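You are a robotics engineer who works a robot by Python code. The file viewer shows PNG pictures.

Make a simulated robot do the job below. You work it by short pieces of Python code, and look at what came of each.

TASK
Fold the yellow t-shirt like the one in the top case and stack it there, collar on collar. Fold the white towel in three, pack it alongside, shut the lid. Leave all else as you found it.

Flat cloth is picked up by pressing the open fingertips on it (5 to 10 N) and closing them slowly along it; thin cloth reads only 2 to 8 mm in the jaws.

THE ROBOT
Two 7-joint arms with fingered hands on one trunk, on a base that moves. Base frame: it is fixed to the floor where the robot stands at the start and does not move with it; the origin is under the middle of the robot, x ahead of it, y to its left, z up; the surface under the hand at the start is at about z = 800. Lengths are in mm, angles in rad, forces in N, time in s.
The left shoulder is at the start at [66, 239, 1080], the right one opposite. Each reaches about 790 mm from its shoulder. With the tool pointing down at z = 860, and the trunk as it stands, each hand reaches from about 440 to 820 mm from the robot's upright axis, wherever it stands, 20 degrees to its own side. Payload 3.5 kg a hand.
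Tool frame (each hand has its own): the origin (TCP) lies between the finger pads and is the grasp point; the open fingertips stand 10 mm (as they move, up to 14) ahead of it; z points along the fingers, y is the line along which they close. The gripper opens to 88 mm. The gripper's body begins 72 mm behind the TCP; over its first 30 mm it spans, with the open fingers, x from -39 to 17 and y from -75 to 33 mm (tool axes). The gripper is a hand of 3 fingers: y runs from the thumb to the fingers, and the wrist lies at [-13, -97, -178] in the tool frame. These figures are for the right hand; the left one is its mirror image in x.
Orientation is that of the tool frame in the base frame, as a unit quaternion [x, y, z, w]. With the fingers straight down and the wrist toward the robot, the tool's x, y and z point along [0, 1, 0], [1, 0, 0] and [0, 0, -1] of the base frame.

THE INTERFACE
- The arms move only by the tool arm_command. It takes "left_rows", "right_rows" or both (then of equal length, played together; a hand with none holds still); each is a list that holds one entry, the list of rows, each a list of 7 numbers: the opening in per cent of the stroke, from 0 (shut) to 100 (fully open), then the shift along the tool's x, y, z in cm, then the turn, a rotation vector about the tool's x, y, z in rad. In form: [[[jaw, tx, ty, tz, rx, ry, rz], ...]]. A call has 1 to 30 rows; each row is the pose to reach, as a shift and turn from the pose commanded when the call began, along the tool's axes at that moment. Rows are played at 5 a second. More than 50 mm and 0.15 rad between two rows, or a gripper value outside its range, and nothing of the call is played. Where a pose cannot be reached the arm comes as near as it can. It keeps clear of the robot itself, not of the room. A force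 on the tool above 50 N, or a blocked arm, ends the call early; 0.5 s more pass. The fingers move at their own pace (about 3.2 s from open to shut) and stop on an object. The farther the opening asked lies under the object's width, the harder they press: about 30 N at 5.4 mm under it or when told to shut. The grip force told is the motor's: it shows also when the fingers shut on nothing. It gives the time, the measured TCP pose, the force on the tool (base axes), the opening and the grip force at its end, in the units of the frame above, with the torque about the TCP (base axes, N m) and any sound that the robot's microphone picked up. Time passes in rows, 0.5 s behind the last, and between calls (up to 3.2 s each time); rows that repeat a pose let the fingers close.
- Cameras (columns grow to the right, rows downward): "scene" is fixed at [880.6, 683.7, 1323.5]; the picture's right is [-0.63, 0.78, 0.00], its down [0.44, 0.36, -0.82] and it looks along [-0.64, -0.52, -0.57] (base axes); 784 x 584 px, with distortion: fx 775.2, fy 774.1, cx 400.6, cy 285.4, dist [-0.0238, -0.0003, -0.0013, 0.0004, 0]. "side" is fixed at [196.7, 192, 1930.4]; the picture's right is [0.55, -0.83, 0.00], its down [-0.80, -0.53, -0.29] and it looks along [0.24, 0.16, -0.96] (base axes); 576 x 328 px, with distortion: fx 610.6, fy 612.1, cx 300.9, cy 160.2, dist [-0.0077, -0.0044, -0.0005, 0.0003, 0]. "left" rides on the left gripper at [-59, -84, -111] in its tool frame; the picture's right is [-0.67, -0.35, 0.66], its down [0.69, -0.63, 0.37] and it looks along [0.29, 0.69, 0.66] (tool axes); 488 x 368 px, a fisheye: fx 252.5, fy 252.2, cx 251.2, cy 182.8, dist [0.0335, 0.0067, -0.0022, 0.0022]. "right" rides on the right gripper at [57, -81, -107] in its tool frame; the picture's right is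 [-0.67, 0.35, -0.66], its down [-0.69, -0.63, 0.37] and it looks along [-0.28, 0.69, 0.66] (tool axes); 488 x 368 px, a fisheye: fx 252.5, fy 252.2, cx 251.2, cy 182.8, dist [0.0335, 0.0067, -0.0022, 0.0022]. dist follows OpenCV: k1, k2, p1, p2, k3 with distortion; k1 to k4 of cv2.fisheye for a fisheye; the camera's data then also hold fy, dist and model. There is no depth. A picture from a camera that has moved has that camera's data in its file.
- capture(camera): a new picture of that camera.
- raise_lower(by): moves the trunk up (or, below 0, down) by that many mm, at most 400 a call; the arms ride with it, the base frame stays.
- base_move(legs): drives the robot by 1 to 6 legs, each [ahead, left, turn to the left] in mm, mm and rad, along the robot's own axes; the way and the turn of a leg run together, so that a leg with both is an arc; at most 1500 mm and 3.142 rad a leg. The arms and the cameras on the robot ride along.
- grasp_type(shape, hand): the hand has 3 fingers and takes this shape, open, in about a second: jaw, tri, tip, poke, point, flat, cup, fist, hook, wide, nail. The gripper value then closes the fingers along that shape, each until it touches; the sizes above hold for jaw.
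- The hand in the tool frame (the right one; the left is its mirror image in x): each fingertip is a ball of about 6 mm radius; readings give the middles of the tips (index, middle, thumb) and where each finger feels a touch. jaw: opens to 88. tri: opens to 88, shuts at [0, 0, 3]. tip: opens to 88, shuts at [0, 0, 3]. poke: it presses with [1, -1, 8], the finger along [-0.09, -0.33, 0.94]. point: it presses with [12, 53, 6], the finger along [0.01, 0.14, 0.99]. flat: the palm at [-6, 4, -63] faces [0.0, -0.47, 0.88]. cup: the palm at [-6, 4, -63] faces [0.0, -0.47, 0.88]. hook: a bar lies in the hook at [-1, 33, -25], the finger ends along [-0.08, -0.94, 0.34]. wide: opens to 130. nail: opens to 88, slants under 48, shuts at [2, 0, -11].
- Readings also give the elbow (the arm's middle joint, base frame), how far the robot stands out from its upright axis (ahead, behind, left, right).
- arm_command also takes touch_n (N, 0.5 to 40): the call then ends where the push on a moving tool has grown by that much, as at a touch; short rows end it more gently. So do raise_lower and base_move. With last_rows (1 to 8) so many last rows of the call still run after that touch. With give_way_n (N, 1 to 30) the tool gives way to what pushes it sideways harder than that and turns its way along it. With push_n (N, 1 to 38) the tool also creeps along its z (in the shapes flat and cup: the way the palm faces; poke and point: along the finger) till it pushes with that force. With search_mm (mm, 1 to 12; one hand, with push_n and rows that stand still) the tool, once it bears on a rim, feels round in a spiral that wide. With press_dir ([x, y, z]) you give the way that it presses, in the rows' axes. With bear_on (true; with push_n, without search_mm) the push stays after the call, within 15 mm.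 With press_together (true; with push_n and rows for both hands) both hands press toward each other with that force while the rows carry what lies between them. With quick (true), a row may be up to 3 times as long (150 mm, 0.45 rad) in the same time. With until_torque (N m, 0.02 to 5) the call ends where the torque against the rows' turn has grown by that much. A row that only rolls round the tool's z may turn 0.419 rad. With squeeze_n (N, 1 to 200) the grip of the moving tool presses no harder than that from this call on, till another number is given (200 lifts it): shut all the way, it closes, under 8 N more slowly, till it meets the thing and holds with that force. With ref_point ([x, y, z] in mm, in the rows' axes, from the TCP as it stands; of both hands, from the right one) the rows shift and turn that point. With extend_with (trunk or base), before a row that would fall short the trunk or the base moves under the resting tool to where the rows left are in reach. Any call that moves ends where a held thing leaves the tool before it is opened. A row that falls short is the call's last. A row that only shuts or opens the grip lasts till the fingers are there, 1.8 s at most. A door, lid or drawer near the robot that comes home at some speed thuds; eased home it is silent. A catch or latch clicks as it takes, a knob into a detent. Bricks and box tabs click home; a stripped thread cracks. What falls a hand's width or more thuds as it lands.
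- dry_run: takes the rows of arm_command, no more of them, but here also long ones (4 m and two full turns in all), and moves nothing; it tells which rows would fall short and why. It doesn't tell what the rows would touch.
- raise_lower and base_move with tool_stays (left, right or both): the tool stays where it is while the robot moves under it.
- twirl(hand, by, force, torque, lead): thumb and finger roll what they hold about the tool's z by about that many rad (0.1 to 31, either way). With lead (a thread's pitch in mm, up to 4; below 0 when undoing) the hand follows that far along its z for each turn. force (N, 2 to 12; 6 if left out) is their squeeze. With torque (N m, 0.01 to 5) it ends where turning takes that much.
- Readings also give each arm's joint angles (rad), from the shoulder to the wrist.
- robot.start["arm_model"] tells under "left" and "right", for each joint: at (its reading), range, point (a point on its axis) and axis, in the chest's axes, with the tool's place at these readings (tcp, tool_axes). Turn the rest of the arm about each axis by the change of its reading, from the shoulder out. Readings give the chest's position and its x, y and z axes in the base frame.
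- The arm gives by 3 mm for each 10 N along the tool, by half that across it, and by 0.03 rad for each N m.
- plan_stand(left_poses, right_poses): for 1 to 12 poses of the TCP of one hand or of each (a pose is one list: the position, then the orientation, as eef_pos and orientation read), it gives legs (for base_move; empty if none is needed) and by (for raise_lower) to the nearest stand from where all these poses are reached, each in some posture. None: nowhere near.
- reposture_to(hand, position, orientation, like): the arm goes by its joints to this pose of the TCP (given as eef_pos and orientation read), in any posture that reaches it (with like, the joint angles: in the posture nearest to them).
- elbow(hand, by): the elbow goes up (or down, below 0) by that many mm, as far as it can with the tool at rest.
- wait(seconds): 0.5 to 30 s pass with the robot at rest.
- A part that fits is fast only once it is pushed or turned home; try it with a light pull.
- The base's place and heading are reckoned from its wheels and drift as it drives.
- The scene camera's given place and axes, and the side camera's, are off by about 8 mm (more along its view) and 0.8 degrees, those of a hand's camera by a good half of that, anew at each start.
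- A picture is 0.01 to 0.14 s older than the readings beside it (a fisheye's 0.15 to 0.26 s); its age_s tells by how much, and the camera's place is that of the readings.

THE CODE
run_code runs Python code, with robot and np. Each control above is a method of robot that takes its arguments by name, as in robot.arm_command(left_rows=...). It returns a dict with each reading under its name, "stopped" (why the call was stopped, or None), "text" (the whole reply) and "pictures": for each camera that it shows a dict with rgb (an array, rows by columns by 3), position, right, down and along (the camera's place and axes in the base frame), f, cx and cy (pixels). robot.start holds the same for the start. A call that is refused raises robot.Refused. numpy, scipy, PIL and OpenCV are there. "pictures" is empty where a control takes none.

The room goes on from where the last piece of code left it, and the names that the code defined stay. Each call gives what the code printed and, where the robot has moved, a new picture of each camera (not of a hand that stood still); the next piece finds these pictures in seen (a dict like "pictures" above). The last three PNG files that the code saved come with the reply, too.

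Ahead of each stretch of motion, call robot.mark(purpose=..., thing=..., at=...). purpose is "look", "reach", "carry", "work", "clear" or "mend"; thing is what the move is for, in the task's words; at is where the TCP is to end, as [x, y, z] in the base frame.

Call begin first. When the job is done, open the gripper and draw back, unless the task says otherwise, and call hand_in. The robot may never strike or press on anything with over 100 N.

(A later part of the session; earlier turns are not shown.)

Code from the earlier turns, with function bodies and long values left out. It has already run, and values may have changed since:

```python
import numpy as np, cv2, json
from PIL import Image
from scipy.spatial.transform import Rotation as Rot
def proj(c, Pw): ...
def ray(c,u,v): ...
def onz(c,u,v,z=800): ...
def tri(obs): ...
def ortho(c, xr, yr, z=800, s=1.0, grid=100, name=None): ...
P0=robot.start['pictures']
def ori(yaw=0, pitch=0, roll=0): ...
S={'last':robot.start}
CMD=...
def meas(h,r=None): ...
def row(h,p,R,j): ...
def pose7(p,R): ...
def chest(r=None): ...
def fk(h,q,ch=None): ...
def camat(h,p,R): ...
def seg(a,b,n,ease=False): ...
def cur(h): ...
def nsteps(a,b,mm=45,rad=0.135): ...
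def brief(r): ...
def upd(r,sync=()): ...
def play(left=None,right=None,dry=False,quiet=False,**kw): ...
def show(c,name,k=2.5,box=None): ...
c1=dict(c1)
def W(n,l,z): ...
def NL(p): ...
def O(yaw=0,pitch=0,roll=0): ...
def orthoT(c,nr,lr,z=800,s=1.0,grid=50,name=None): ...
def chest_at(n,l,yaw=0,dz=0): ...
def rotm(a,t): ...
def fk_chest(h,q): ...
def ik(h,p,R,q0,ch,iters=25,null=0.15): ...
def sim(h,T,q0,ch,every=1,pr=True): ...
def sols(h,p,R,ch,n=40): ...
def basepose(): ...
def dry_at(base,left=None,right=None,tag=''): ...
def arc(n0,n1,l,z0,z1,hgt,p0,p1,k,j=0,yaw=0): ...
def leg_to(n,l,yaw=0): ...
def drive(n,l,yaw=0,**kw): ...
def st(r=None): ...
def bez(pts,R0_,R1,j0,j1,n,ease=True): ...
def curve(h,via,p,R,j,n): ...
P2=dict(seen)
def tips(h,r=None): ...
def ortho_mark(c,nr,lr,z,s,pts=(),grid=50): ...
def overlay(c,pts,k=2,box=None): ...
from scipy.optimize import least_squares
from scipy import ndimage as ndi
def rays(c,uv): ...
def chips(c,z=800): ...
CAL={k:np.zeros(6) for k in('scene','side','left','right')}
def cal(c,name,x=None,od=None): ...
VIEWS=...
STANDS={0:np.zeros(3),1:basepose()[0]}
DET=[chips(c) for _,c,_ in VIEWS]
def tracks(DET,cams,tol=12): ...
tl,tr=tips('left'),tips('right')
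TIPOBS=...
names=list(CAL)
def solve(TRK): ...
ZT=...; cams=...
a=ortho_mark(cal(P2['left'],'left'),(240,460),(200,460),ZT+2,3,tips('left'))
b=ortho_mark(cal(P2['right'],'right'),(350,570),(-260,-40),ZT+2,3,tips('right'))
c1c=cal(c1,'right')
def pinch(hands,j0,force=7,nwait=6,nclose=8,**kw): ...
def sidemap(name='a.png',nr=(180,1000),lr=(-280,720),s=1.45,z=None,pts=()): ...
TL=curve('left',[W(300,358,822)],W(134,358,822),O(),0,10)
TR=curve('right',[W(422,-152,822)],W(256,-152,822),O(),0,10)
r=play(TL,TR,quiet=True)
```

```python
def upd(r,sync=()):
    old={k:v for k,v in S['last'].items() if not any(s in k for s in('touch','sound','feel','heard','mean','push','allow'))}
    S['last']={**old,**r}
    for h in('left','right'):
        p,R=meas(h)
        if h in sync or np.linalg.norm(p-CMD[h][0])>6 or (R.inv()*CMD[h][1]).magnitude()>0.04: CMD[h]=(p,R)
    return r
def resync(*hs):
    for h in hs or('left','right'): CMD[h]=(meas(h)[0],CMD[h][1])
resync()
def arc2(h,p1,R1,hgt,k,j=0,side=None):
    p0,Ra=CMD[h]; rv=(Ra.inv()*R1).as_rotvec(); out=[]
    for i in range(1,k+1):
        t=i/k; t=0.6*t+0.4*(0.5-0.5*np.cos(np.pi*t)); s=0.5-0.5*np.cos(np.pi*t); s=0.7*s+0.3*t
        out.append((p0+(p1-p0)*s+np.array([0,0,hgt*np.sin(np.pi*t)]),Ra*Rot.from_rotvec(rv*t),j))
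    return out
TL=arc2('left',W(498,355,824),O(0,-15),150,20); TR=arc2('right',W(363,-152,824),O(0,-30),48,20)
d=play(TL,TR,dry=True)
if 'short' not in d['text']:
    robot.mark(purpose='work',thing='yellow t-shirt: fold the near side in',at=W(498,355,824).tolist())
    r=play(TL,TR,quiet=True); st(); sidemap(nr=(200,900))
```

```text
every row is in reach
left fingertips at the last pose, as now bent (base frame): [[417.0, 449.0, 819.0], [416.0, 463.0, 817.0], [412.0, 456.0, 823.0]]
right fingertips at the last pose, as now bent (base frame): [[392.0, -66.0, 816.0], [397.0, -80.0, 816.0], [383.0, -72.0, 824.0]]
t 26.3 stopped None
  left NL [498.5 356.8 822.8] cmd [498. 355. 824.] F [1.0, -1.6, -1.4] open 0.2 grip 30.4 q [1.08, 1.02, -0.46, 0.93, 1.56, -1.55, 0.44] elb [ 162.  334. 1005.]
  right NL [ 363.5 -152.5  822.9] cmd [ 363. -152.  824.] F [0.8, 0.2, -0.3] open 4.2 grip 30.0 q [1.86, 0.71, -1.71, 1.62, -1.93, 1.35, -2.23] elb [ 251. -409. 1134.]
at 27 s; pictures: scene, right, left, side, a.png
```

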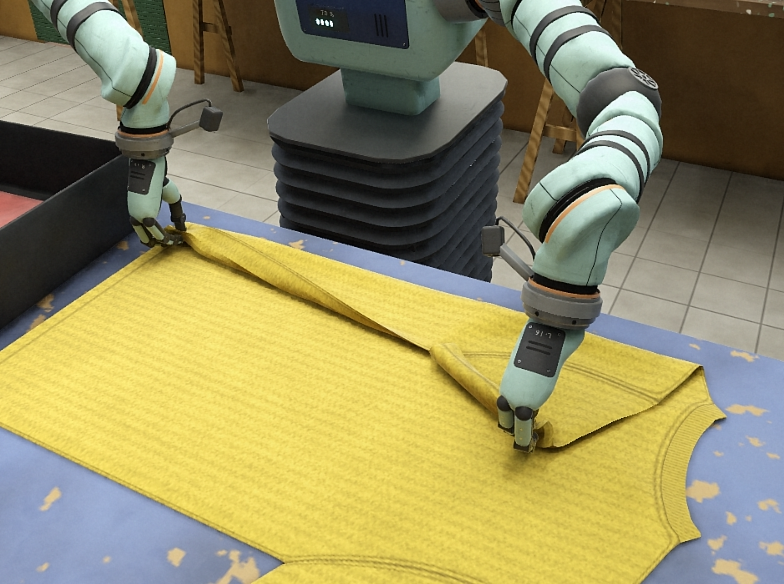

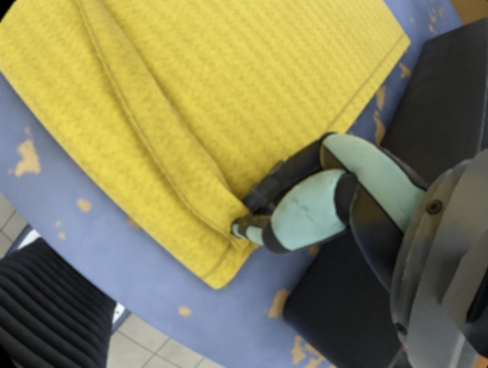

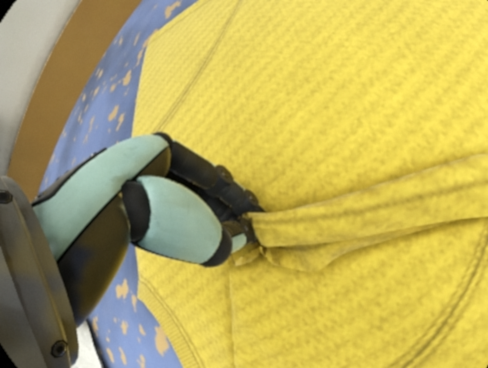

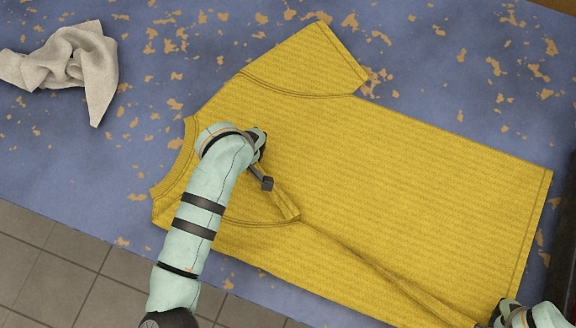

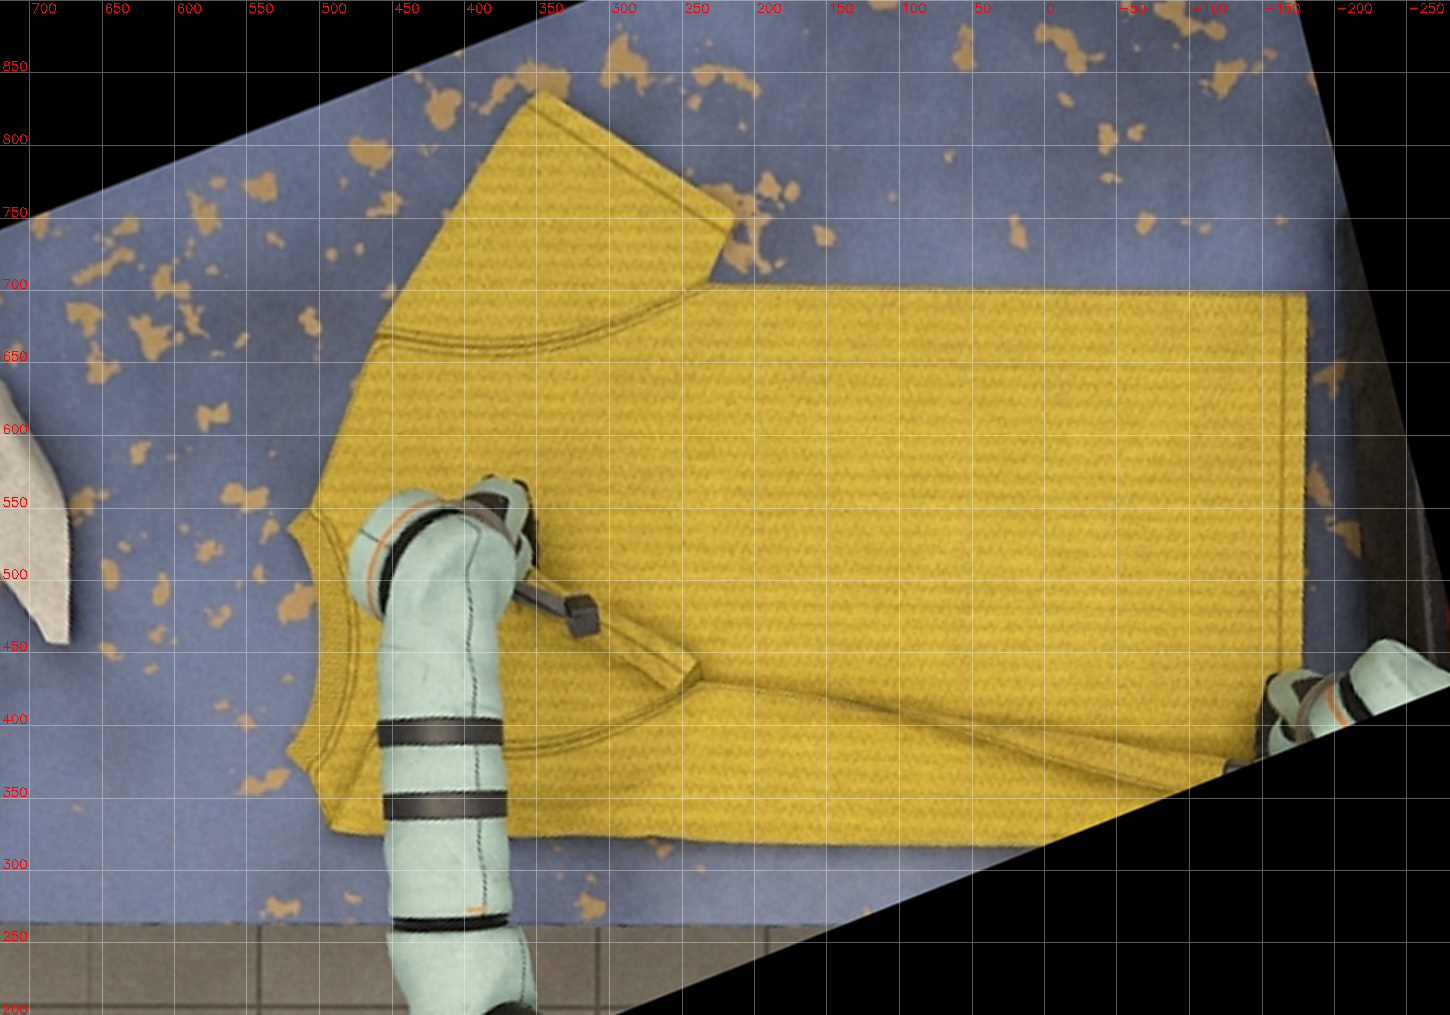

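```python
resync()
def chain(h,wps):
    a=cur(h); out=[]
    for p,R,j,n in wps:
        b=(np.asarray(p,float),R,j); out+=seg(a,b,n); a=b
    return out
TL=chain('left',[(W(509,356,824),O(0,-13),28,5),(W(565,356,826),O(0,-3),30,5),(W(572,352,850),O(0,0),38,2),(W(560,335,890),O(0,5),48,2)])
TR=chain('right',[(W(374,-152,825),O(0,-28),28,5),(W(440,-152,823),O(0,-15),30,5),(W(462,-150,850),O(0,-8),38,2),(W(485,-145,890),O(0,0),48,2)])
d=play(TL,TR,dry=True)
if 'short' not in d['text']:
    robot.mark(purpose='clear',thing='yellow t-shirt: near side',at=W(560,335,890).tolist())
    r=play(TL,TR,quiet=True); st(); sidemap(nr=(200,900))
```

```text
every row is in reach
left fingertips at the last pose, as now bent (base frame): [[483.0, 441.0, 888.0], [483.0, 456.0, 887.0], [477.0, 448.0, 891.0]]
right fingertips at the last pose, as now bent (base frame): [[512.0, -33.0, 887.0], [515.0, -48.0, 888.0], [500.0, -39.0, 889.0]]
t 29.9 stopped None
  left NL [559.8 334.8 889.4] cmd [560. 335. 890.] F [1.4, 1.2, -1.3] open 40.0 grip 0.2 q [1.08, 1.03, -0.4, 1.07, 1.39, -1.26, 0.43] elb [ 161.  338. 1010.]
  right NL [ 485.5 -144.9  889.9] cmd [ 485. -145.  890.] F [-1.4, -0.6, -1.6] open 41.0 grip 0.1 q [1.97, 0.69, -1.75, 1.52, -2.29, 1.2, -2.02] elb [ 248. -394. 1165.]
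at 30 s; pictures: scene, right, left, side, a.png
```

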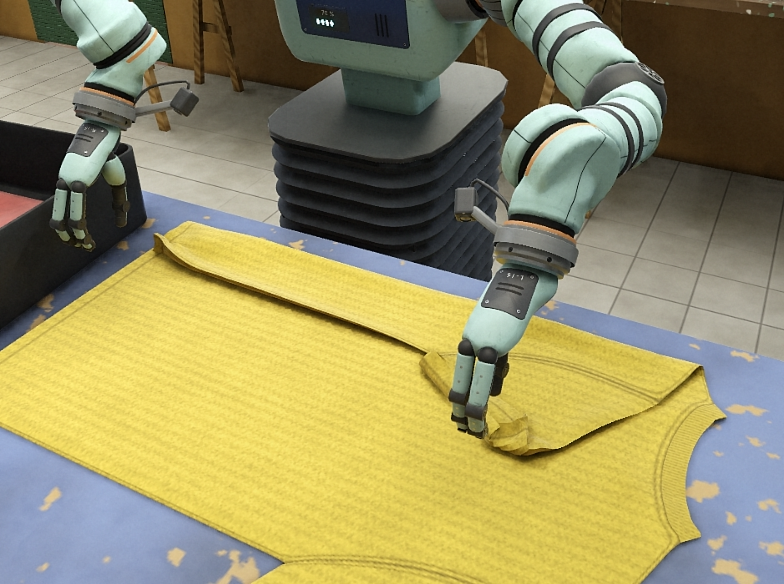

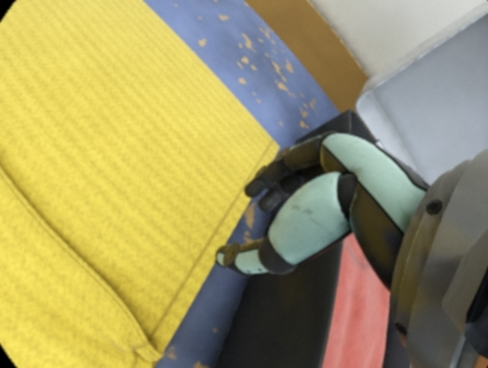

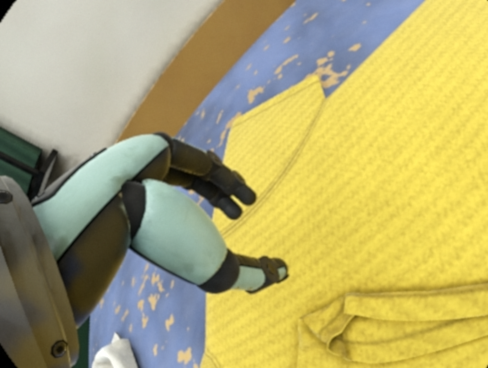

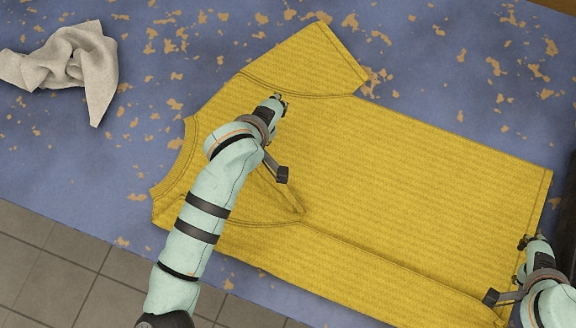

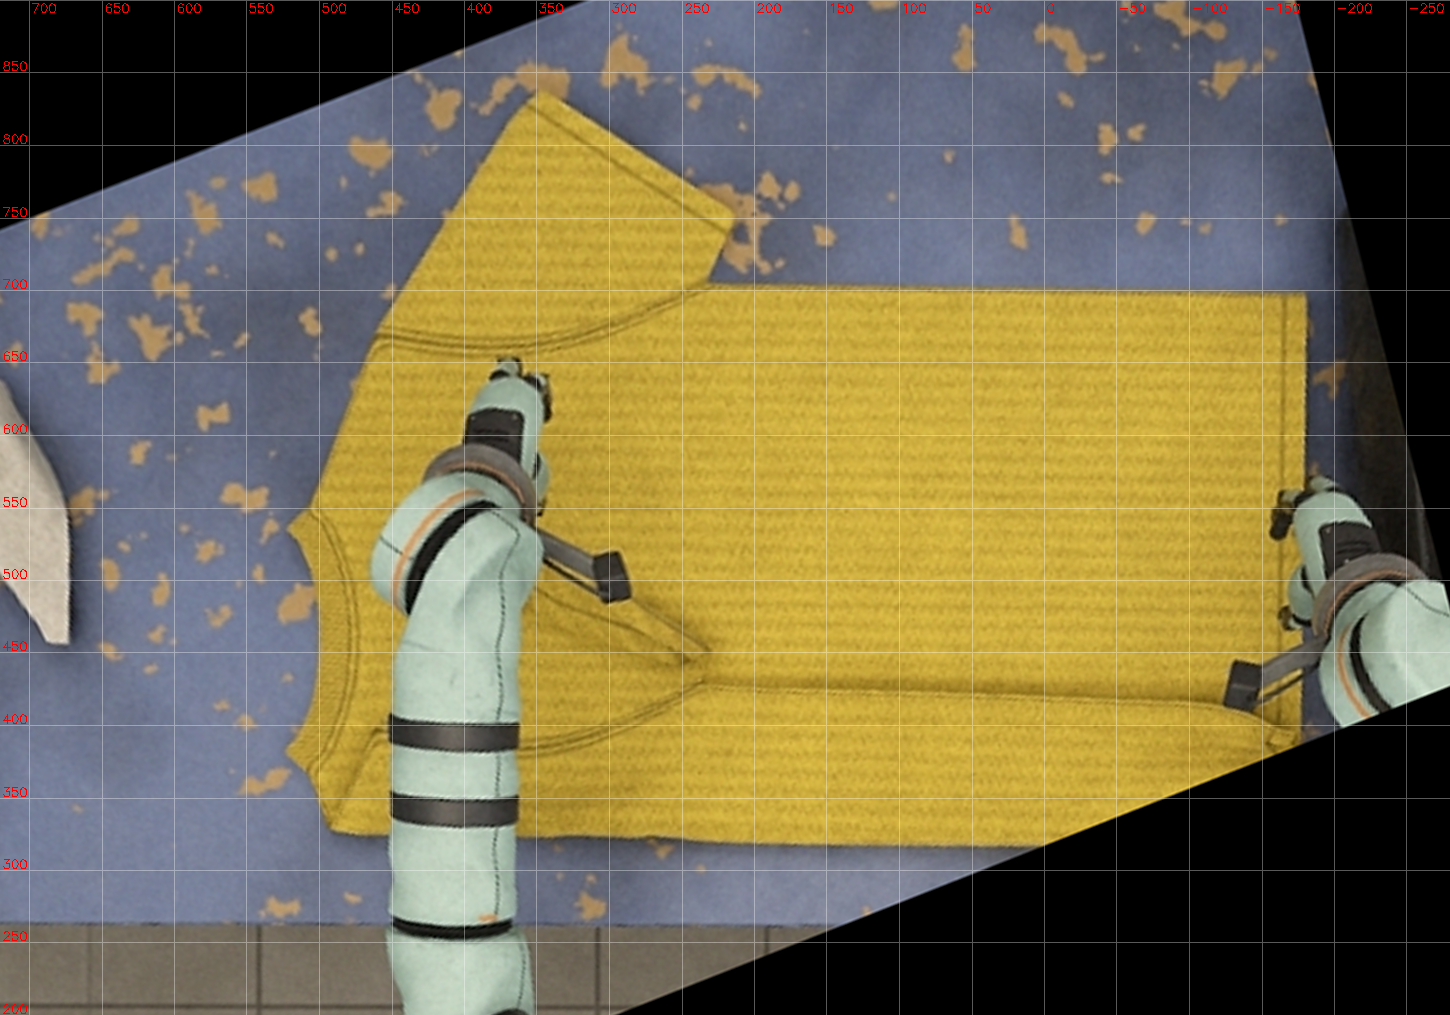

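```python
P3=dict(seen)
show(P3['scene'],'a.png',3,(120,190,620,480))
show(P3['left'],'b.png',4,(260,240,488,368))
show(P3['right'],'c.png',4,(0,200,250,368))
```

```text
at 30 s; pictures: a.png, b.png, c.png
```

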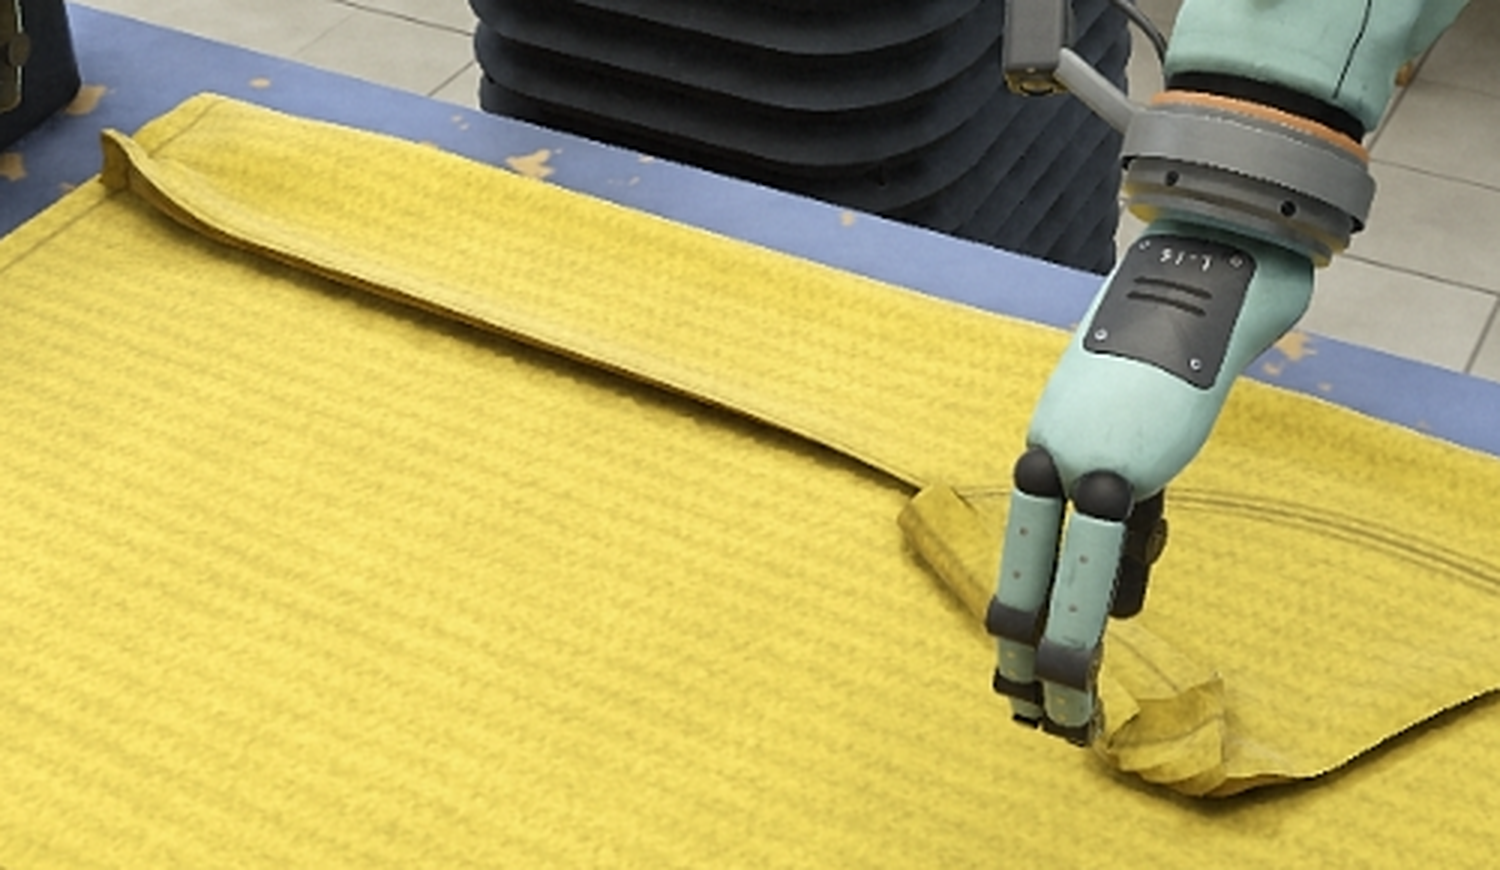

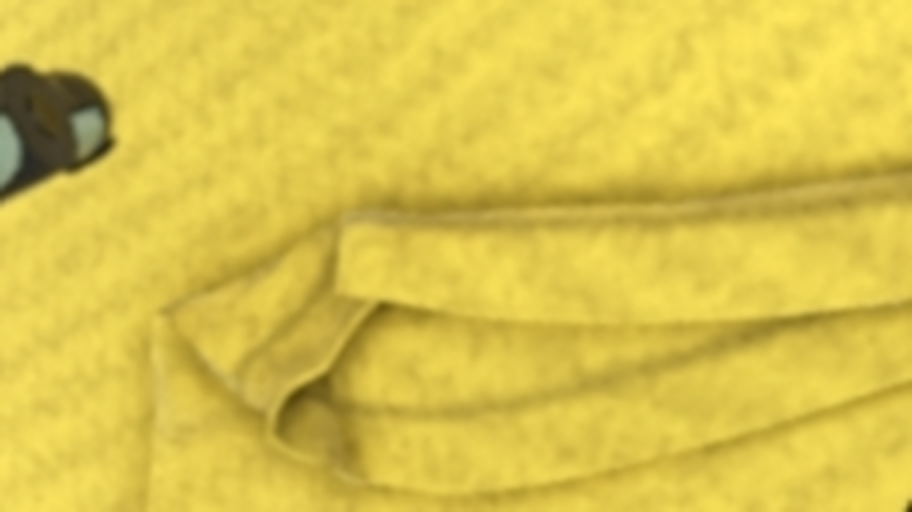

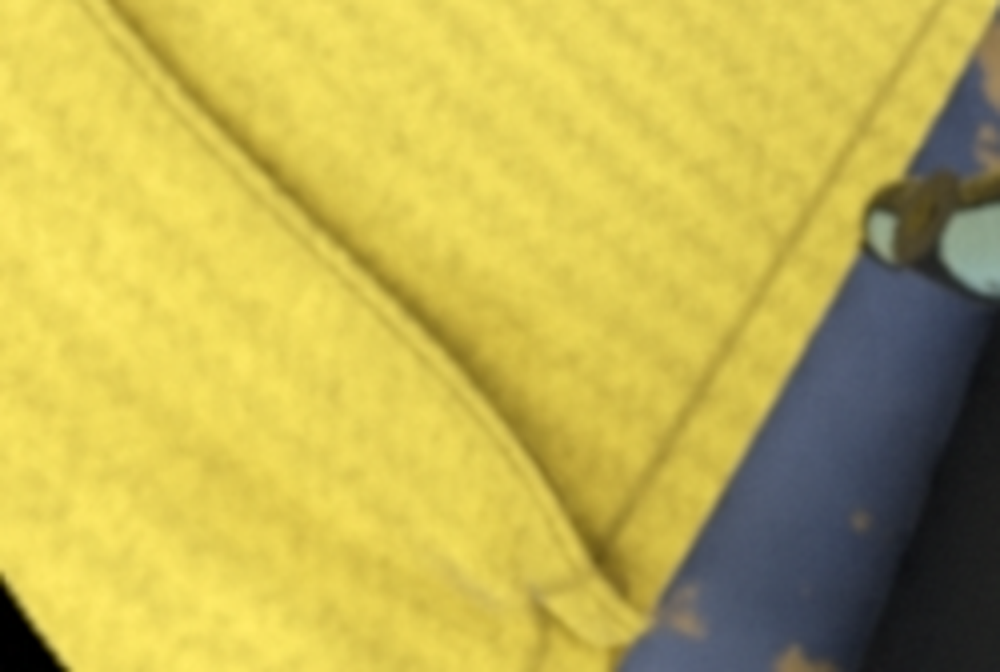

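```python
C3={k:cal(P3[k],k) for k in P3}
def T3(*o):
    p,res=tri(list(o)); return NL(p).round(0),res
print('cuff tip',T3((C3['scene'],526.3,416.3),(C3['left'],328.3,346)))
print('cuff fold corner',T3((C3['scene'],524.7,454.7),(C3['left'],299.7,318.4)))
print('cuff pinch',T3((C3['scene'],120+1108/3,190+750/3),(C3['left'],260+342/4,240+215/4)))
print('hem corner',T3((C3['scene'],156.3,234),(C3['right'],160.7,357.2)))
a=orthoT(C3['left'],(380,600),(200,440),815,3,50); b=orthoT(C3['right'],(300,520),(-220,-20),812,3,50)
Image.fromarray(np.hstack([a,b])).save('a.png')
orthoT(C3['scene'],(280,620),(-230,550),812,1.9,50,'b.png')
```

```text
cuff tip (array([492., 356., 827.]), array([1.3, 1.3]))
cuff fold corner (array([525., 370., 817.]), array([1.9, 1.9]))
cuff pinch (array([521., 332., 813.]), array([1.1, 1.1]))
hem corner (array([ 390., -165.,  831.]), array([1.6, 1.6]))
at 30 s; pictures: a.png, b.png
```

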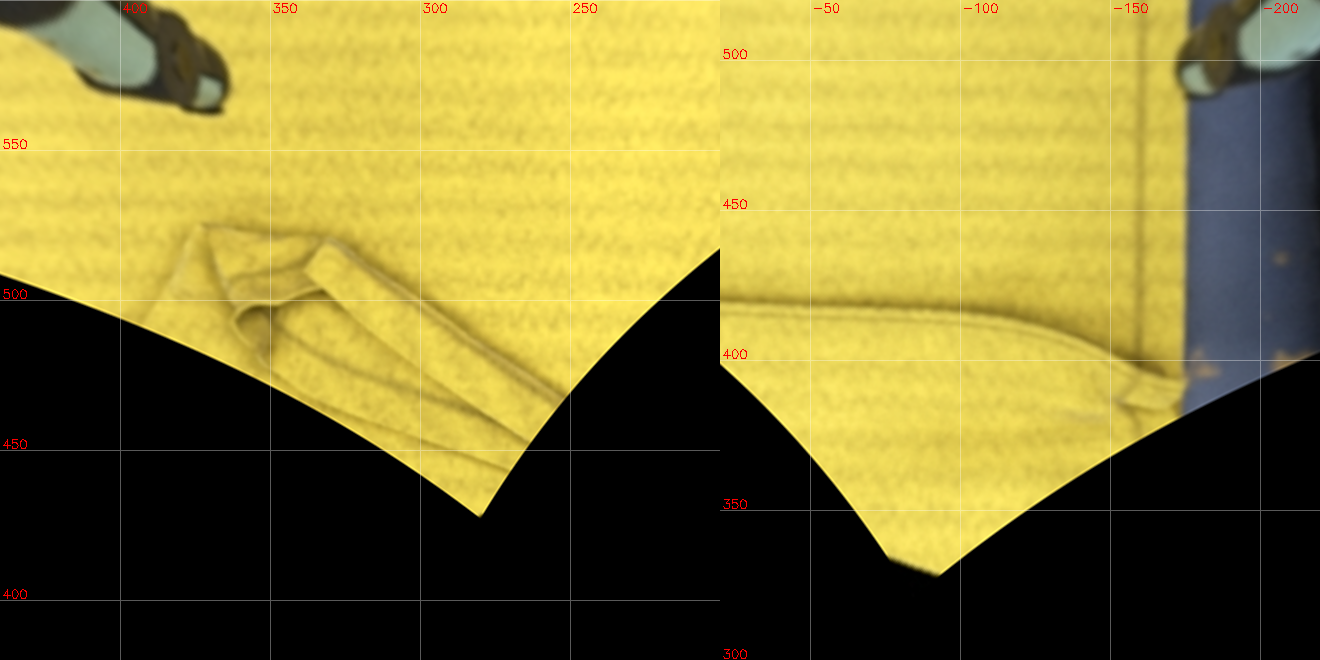

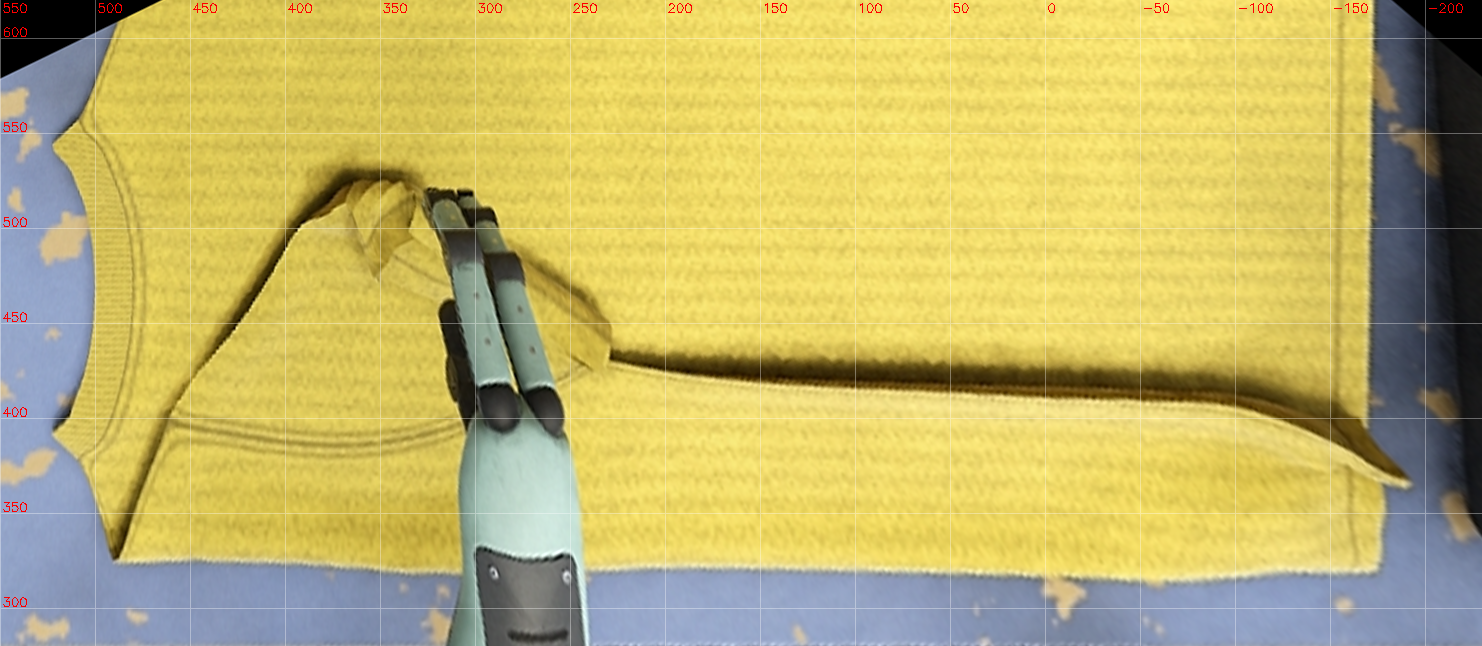

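```python
TL=curve('left',[W(440,362,885)],W(432,362,822),O(),48,5)+seg((W(432,362,822),O(),48),(W(450,357,818),O(),48),1)+seg((W(450,357,818),O(),48),(W(590,332,818),O(),48),7)+seg((W(590,332,818),O(),48),(W(592,322,860),O(0,8),48),2)
TR=curve('right',[W(345,-158,885)],W(338,-158,829),O(),48,5)+seg((W(338,-158,829),O(),48),(W(378,-158,818),O(),48),3)+seg((W(378,-158,818),O(),48),(W(455,-158,817),O(),48),5)+seg((W(455,-158,817),O(),48),(W(480,-150,860),O(),48),2)
d=play(TL,TR,dry=True)
if 'short' not in d['text']:
    robot.mark(purpose='work',thing='yellow t-shirt: smooth the cuff and hem corner',at=W(590,332,818).tolist())
    r=play(TL,TR,quiet=True); st(); sidemap(nr=(200,900))
```

```text
every row is in reach
left fingertips at the last pose, as now bent (base frame): [[538.0, 441.0, 861.0], [535.0, 455.0, 861.0], [484.0, 434.0, 853.0]]
right fingertips at the last pose, as now bent (base frame): [[526.0, -34.0, 857.0], [529.0, -49.0, 857.0], [473.0, -51.0, 857.0]]
t 34.0 stopped None
  left NL [591.1 322.1 860.1] cmd [592. 322. 860.] F [1.3, 1.1, -0.9] open 40.2 grip 0.0 q [1.12, 0.93, -0.42, 0.92, 1.29, -1.1, 0.32] elb [181. 313. 998.]
  right NL [ 479.4 -149.5  859.8] cmd [ 480. -150.  860.] F [-0.3, -1.6, -0.3] open 41.6 grip 0.0 q [1.93, 0.69, -1.78, 1.56, -2.35, 1.17, -1.94] elb [ 251. -397. 1152.]
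at 34 s; pictures: scene, right, left, side, a.png
```

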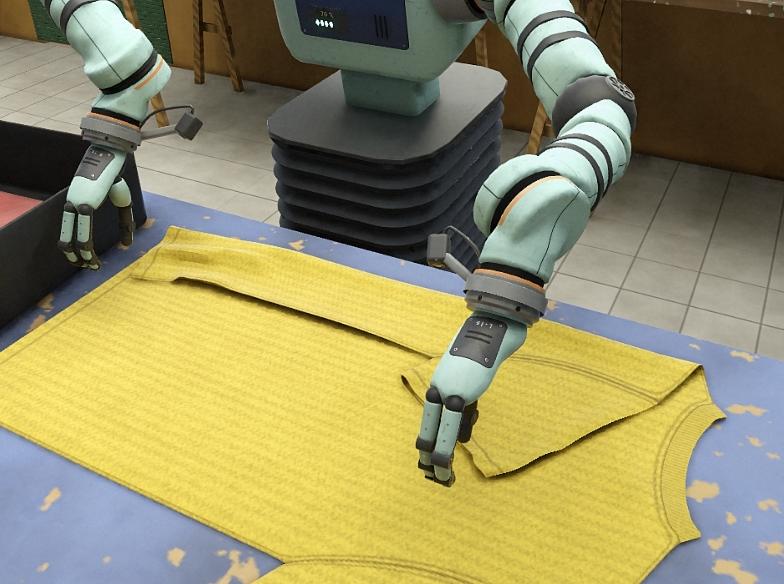

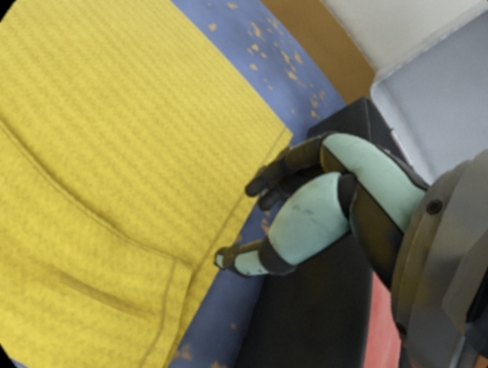

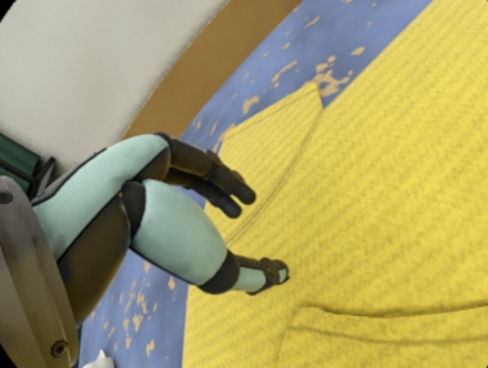

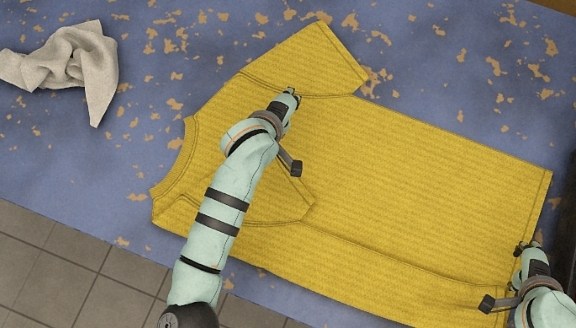

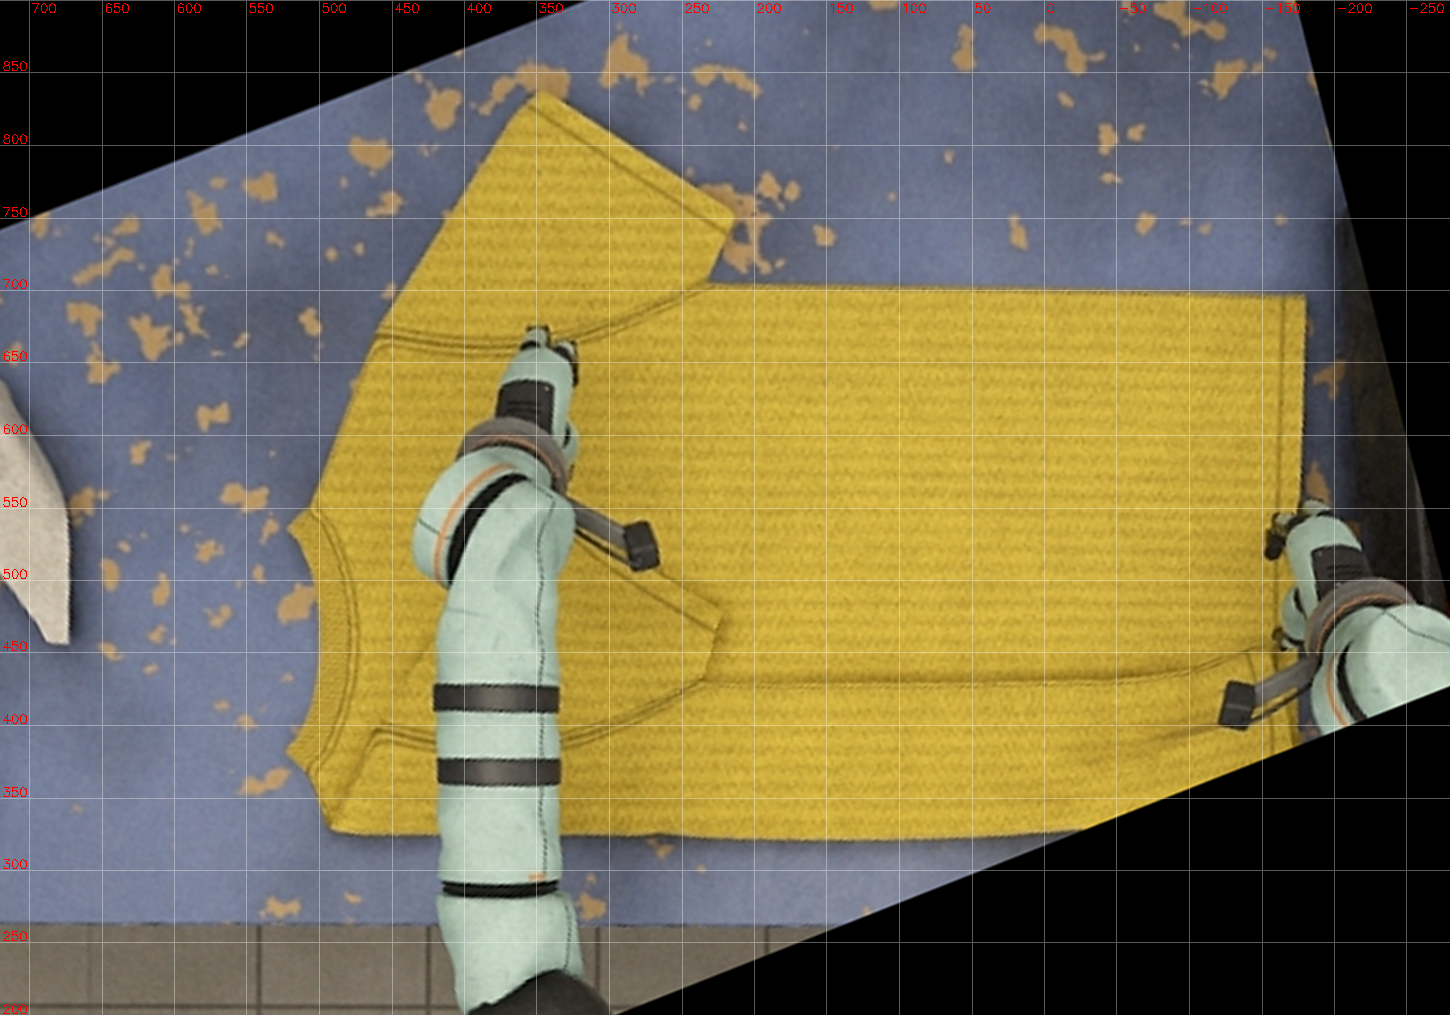

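```python
P4=dict(seen); sc=cal(P4['scene'],'scene')
for z in(760,790,820,850):
    print(z,[onz(sc,u,v,z).round(0)[0] for u,v in[(285,178),(385,214)]],[(NL(onz(sc,u,v,z))[0]+140).round(0) for u,v in[(280,140),(378,161)]], 'left side',[(NL(onz(sc,u,v,z))[1]+111).round(0) for u,v in[(430,155),(500,90)]])
orthoT(sc,(250,720),(-260,550),806,1.8,50,'a.png')
TL=[(W(793,349,850),O(0,8),48),(W(793,349,811),O(0,8),48)]+arc(793,420,349,811,826,150,8,15,10)+[(W(345,360,826),O(0,0),40),(W(340,360,880),O(0,0),40)]
TR=[(W(668,-156,850),O(-5,0,-8),48),(W(668,-156,811),O(-5,0,-8),48)]+arc(668,520,-156,811,824,50,0,30,10)+[(W(440,-156,820),O(0,10),40),(W(440,-150,880),O(0,0),40)]
for b in[(0,-60,0),(0,-100,0),(10,-100,0),(0,0,0),(0,-100,-12),(-10,-110,0)]: dry_at(b,TL,TR)
```

```text
760 [np.float64(108.0), np.float64(99.0)] [np.float64(87.0), np.float64(86.0)] left side [np.float64(96.0), np.float64(94.0)]
790 [np.float64(149.0), np.float64(141.0)] [np.float64(143.0), np.float64(142.0)] left side [np.float64(122.0), np.float64(120.0)]
820 [np.float64(190.0), np.float64(182.0)] [np.float64(199.0), np.float64(199.0)] left side [np.float64(149.0), np.float64(147.0)]
850 [np.float64(231.0), np.float64(224.0)] [np.float64(255.0), np.float64(255.0)] left side [np.float64(175.0), np.float64(173.0)]
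 (0, -60, 0) left left hand would fall short: row 1, 2, 3 (row 1: the arm is stretched; short by 21.0 mm and 0.0 rad; another posture of the arm reaches the last pose; with extend_with the robot looks for a place from which the rows are in reach)
 (0, -60, 0) right right hand would fall short: row 8, 9, 10, 11, 12, 13 (row 8: joint 3, 5 at its end (1 is at the shoulder); short by 9.0 mm and 0.035 rad; another posture of the arm reaches the last pose; with extend_with the robot looks for a place from which the rows are in reach)
 (0, -100, 0) left left hand would fall short: row 1, 2, 3, 4 (row 1: the arm is stretched; short by 29.0 mm and 0.0 rad; another posture of the arm reaches the last pose; with extend_with the robot looks for a place from which the rows are in reach)
 (0, -100, 0) right right hand would fall short: row 9, 10, 11, 12, 13 (row 9: joint 3, 5 at its end (1 is at the shoulder); short by 7.0 mm and 0.035 rad; another posture of the arm reaches the last pose; with extend_with the robot looks for a place from which the rows are in reach)
 (10, -100, 0) left left hand would fall short: row 1, 2, 3 (row 1: the arm is stretched; short by 20.0 mm and 0.0 rad; another posture of the arm reaches the last pose; with extend_with the robot looks for a place from which the rows are in reach)
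 (10, -100, 0) right right hand would fall short: row 9, 10, 11, 12, 13 (row 9: joint 3, 5 at its end (1 is at the shoulder); short by 8.0 mm and 0.035 rad; another posture of the arm reaches the last pose; with extend_with the robot looks for a place from which the rows are in reach)
 (0, 0, 0) left left hand would fall short: row 2, 14 (row 2: the arm is stretched; short by 29.0 mm and 0.0 rad; the last pose is in reach with the trunk moved by 50.0 mm; with extend_with the robot looks for a place from which the rows are in reach)
 (0, 0, 0) right right hand would fall short: row 8, 9, 10, 11, 12, 13, 14 (row 8: joint 5 at its end (1 is at the shoulder); short by 25.0 mm and 0.087 rad; another posture of the arm reaches the last pose; with extend_with the robot looks for a place from which the rows are in reach)
 (0, -100, -12) left every row is in reach
 (0, -100, -12) right right hand would fall short: row 10, 11, 12, 13 (row 10: the arm would meet the robot's body; short by 18.0 mm and 0.052 rad; another posture of the arm reaches the last pose; with extend_with the robot looks for a place from which the rows are in reach)
 (-10, -110, 0) left left hand would fall short: row 1, 2, 3, 4 (row 1: the arm is stretched; short by 42.0 mm and 0.0 rad; another posture of the arm reaches the last pose; with extend_with the robot looks for a place from which the rows are in reach)
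 (-10, -110, 0) right right hand would fall short: row 10, 11, 12, 13 (row 10: joint 3, 5 at its end (1 is at the shoulder); short by 16.0 mm and 0.052 rad; another posture of the arm reaches the last pose; with extend_with the robot looks for a place from which the rows are in reach)
at 34 s; pictures: scene, side, a.png
```

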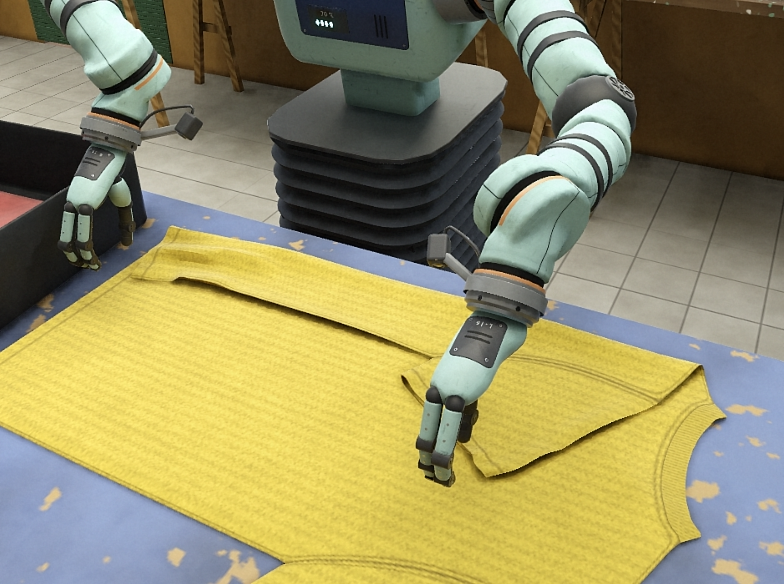

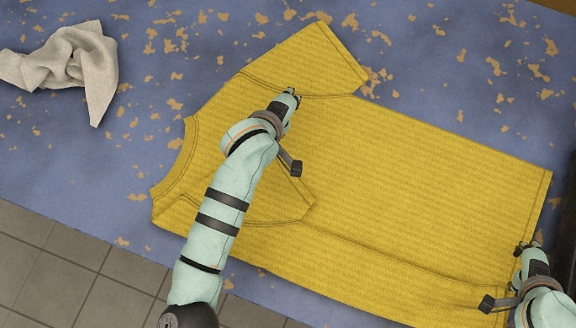

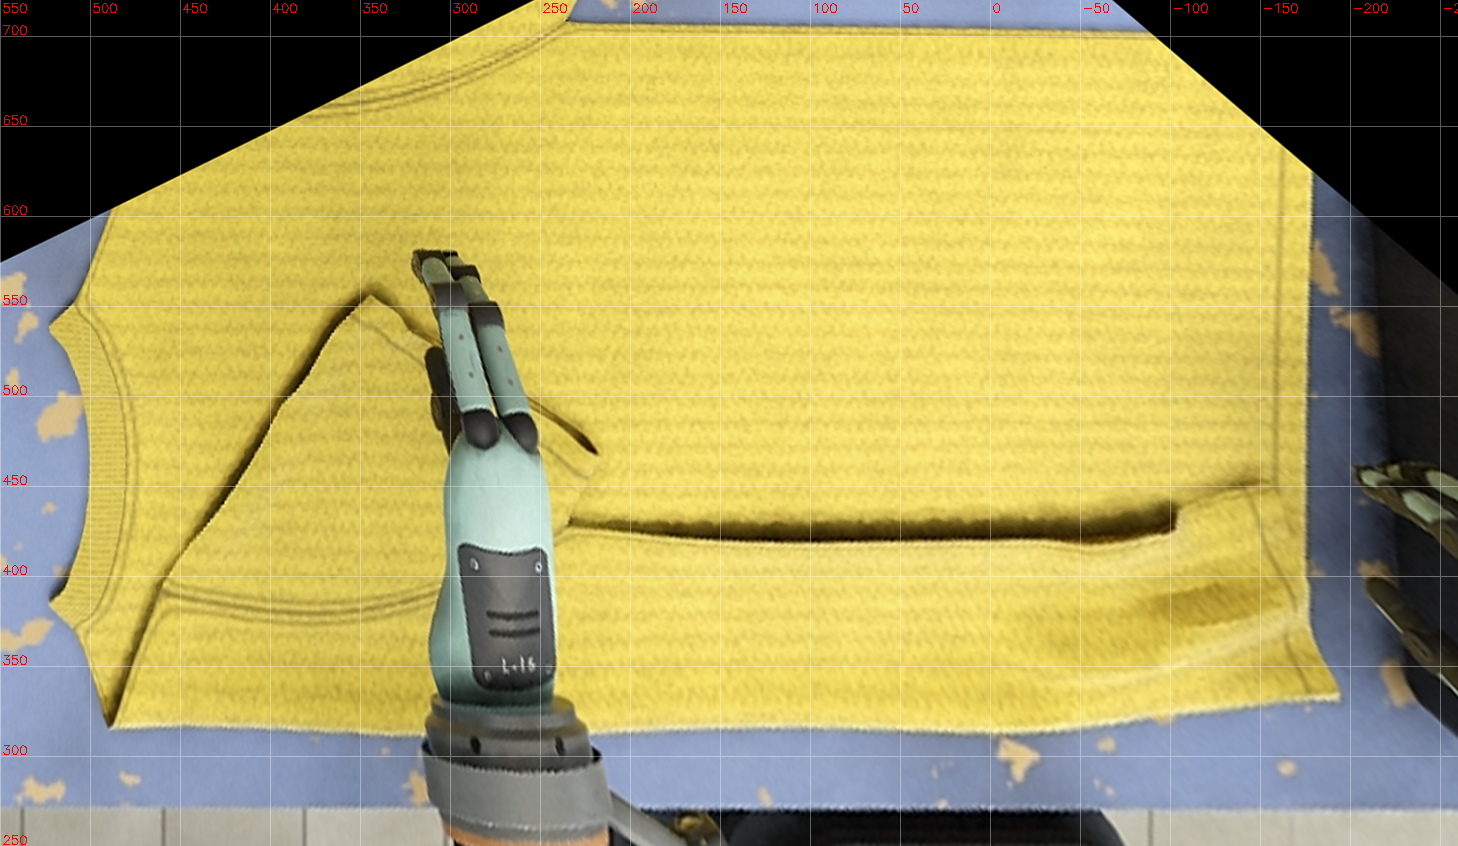

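```python
TL=[(W(792,349,850),O(),48),(W(792,349,808),O(),48)]+arc(792,420,349,811,826,150,0,0,10)+[(W(320,340,822),O(0,0),40),(W(330,340,880),O(0,0),40)]
TR=[(W(668,-156,850),O(-5,0,-8),48),(W(668,-156,811),O(-5,0,-8),48)]+arc(668,520,-156,811,824,50,0,0,10)+[(W(440,-156,820),O(0,0),40),(W(450,-150,880),O(0,0),40)]
for b in[(45,-100,0),(45,-130,0),(20,-100,-12),(30,-60,-12),(10,-40,-20),(20,-20,-15),(10,0,-25)]: dry_at(b,TL,TR)
```

```text
(45, -100, 0) left left hand would fall short: row 1, 2, 3 (row 1: the arm is stretched; short by 6.0 mm and 0.035 rad; another posture of the arm reaches the last pose; with extend_with the robot looks for a place from which the rows are in reach)
 (45, -100, 0) right every row is in reach
 (45, -130, 0) left left hand would fall short: row 1, 2, 3 (row 1: the arm is stretched; short by 16.0 mm and 0.052 rad; another posture of the arm reaches the last pose; with extend_with the robot looks for a place from which the rows are in reach)
 (45, -130, 0) right every row is in reach
 (20, -100, -12) left every row is in reach
 (20, -100, -12) right every row is in reach
 (30, -60, -12) left left hand would fall short: row 13, 14 (row 13: joint 1, 4 at its end (1 is at the shoulder); short by 28.0 mm and 0.017 rad; the last pose is in reach with the trunk moved by 50.0 mm; with extend_with the robot looks for a place from which the rows are in reach)
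 (30, -60, -12) right every row is in reach
 (10, -40, -20) left left hand would fall short: row 13, 14 (row 13: joint 1, 4 at its end (1 is at the shoulder); short by 42.0 mm and 0.0 rad; the last pose is in reach with the trunk moved by 50.0 mm; with extend_with the robot looks for a place from which the rows are in reach)
 (10, -40, -20) right every row is in reach
 (20, -20, -15) left left hand would fall short: row 13, 14 (row 13: joint 1, 4 at its end (1 is at the shoulder); short by 73.0 mm and 0.0 rad; the last pose is in reach with the trunk moved by 100.0 mm; with extend_with the robot looks for a place from which the rows are in reach)
 (20, -20, -15) right every row is in reach
 (10, 0, -25) left left hand would fall short: row 13, 14 (row 13: joint 1, 4 at its end (1 is at the shoulder); short by 90.0 mm and 0.017 rad; the last pose is in reach with the trunk moved by 100.0 mm; with extend_with the robot looks for a place from which the rows are in reach)
 (10, 0, -25) right every row is in reach
at 34 s; pictures: scene, side
```

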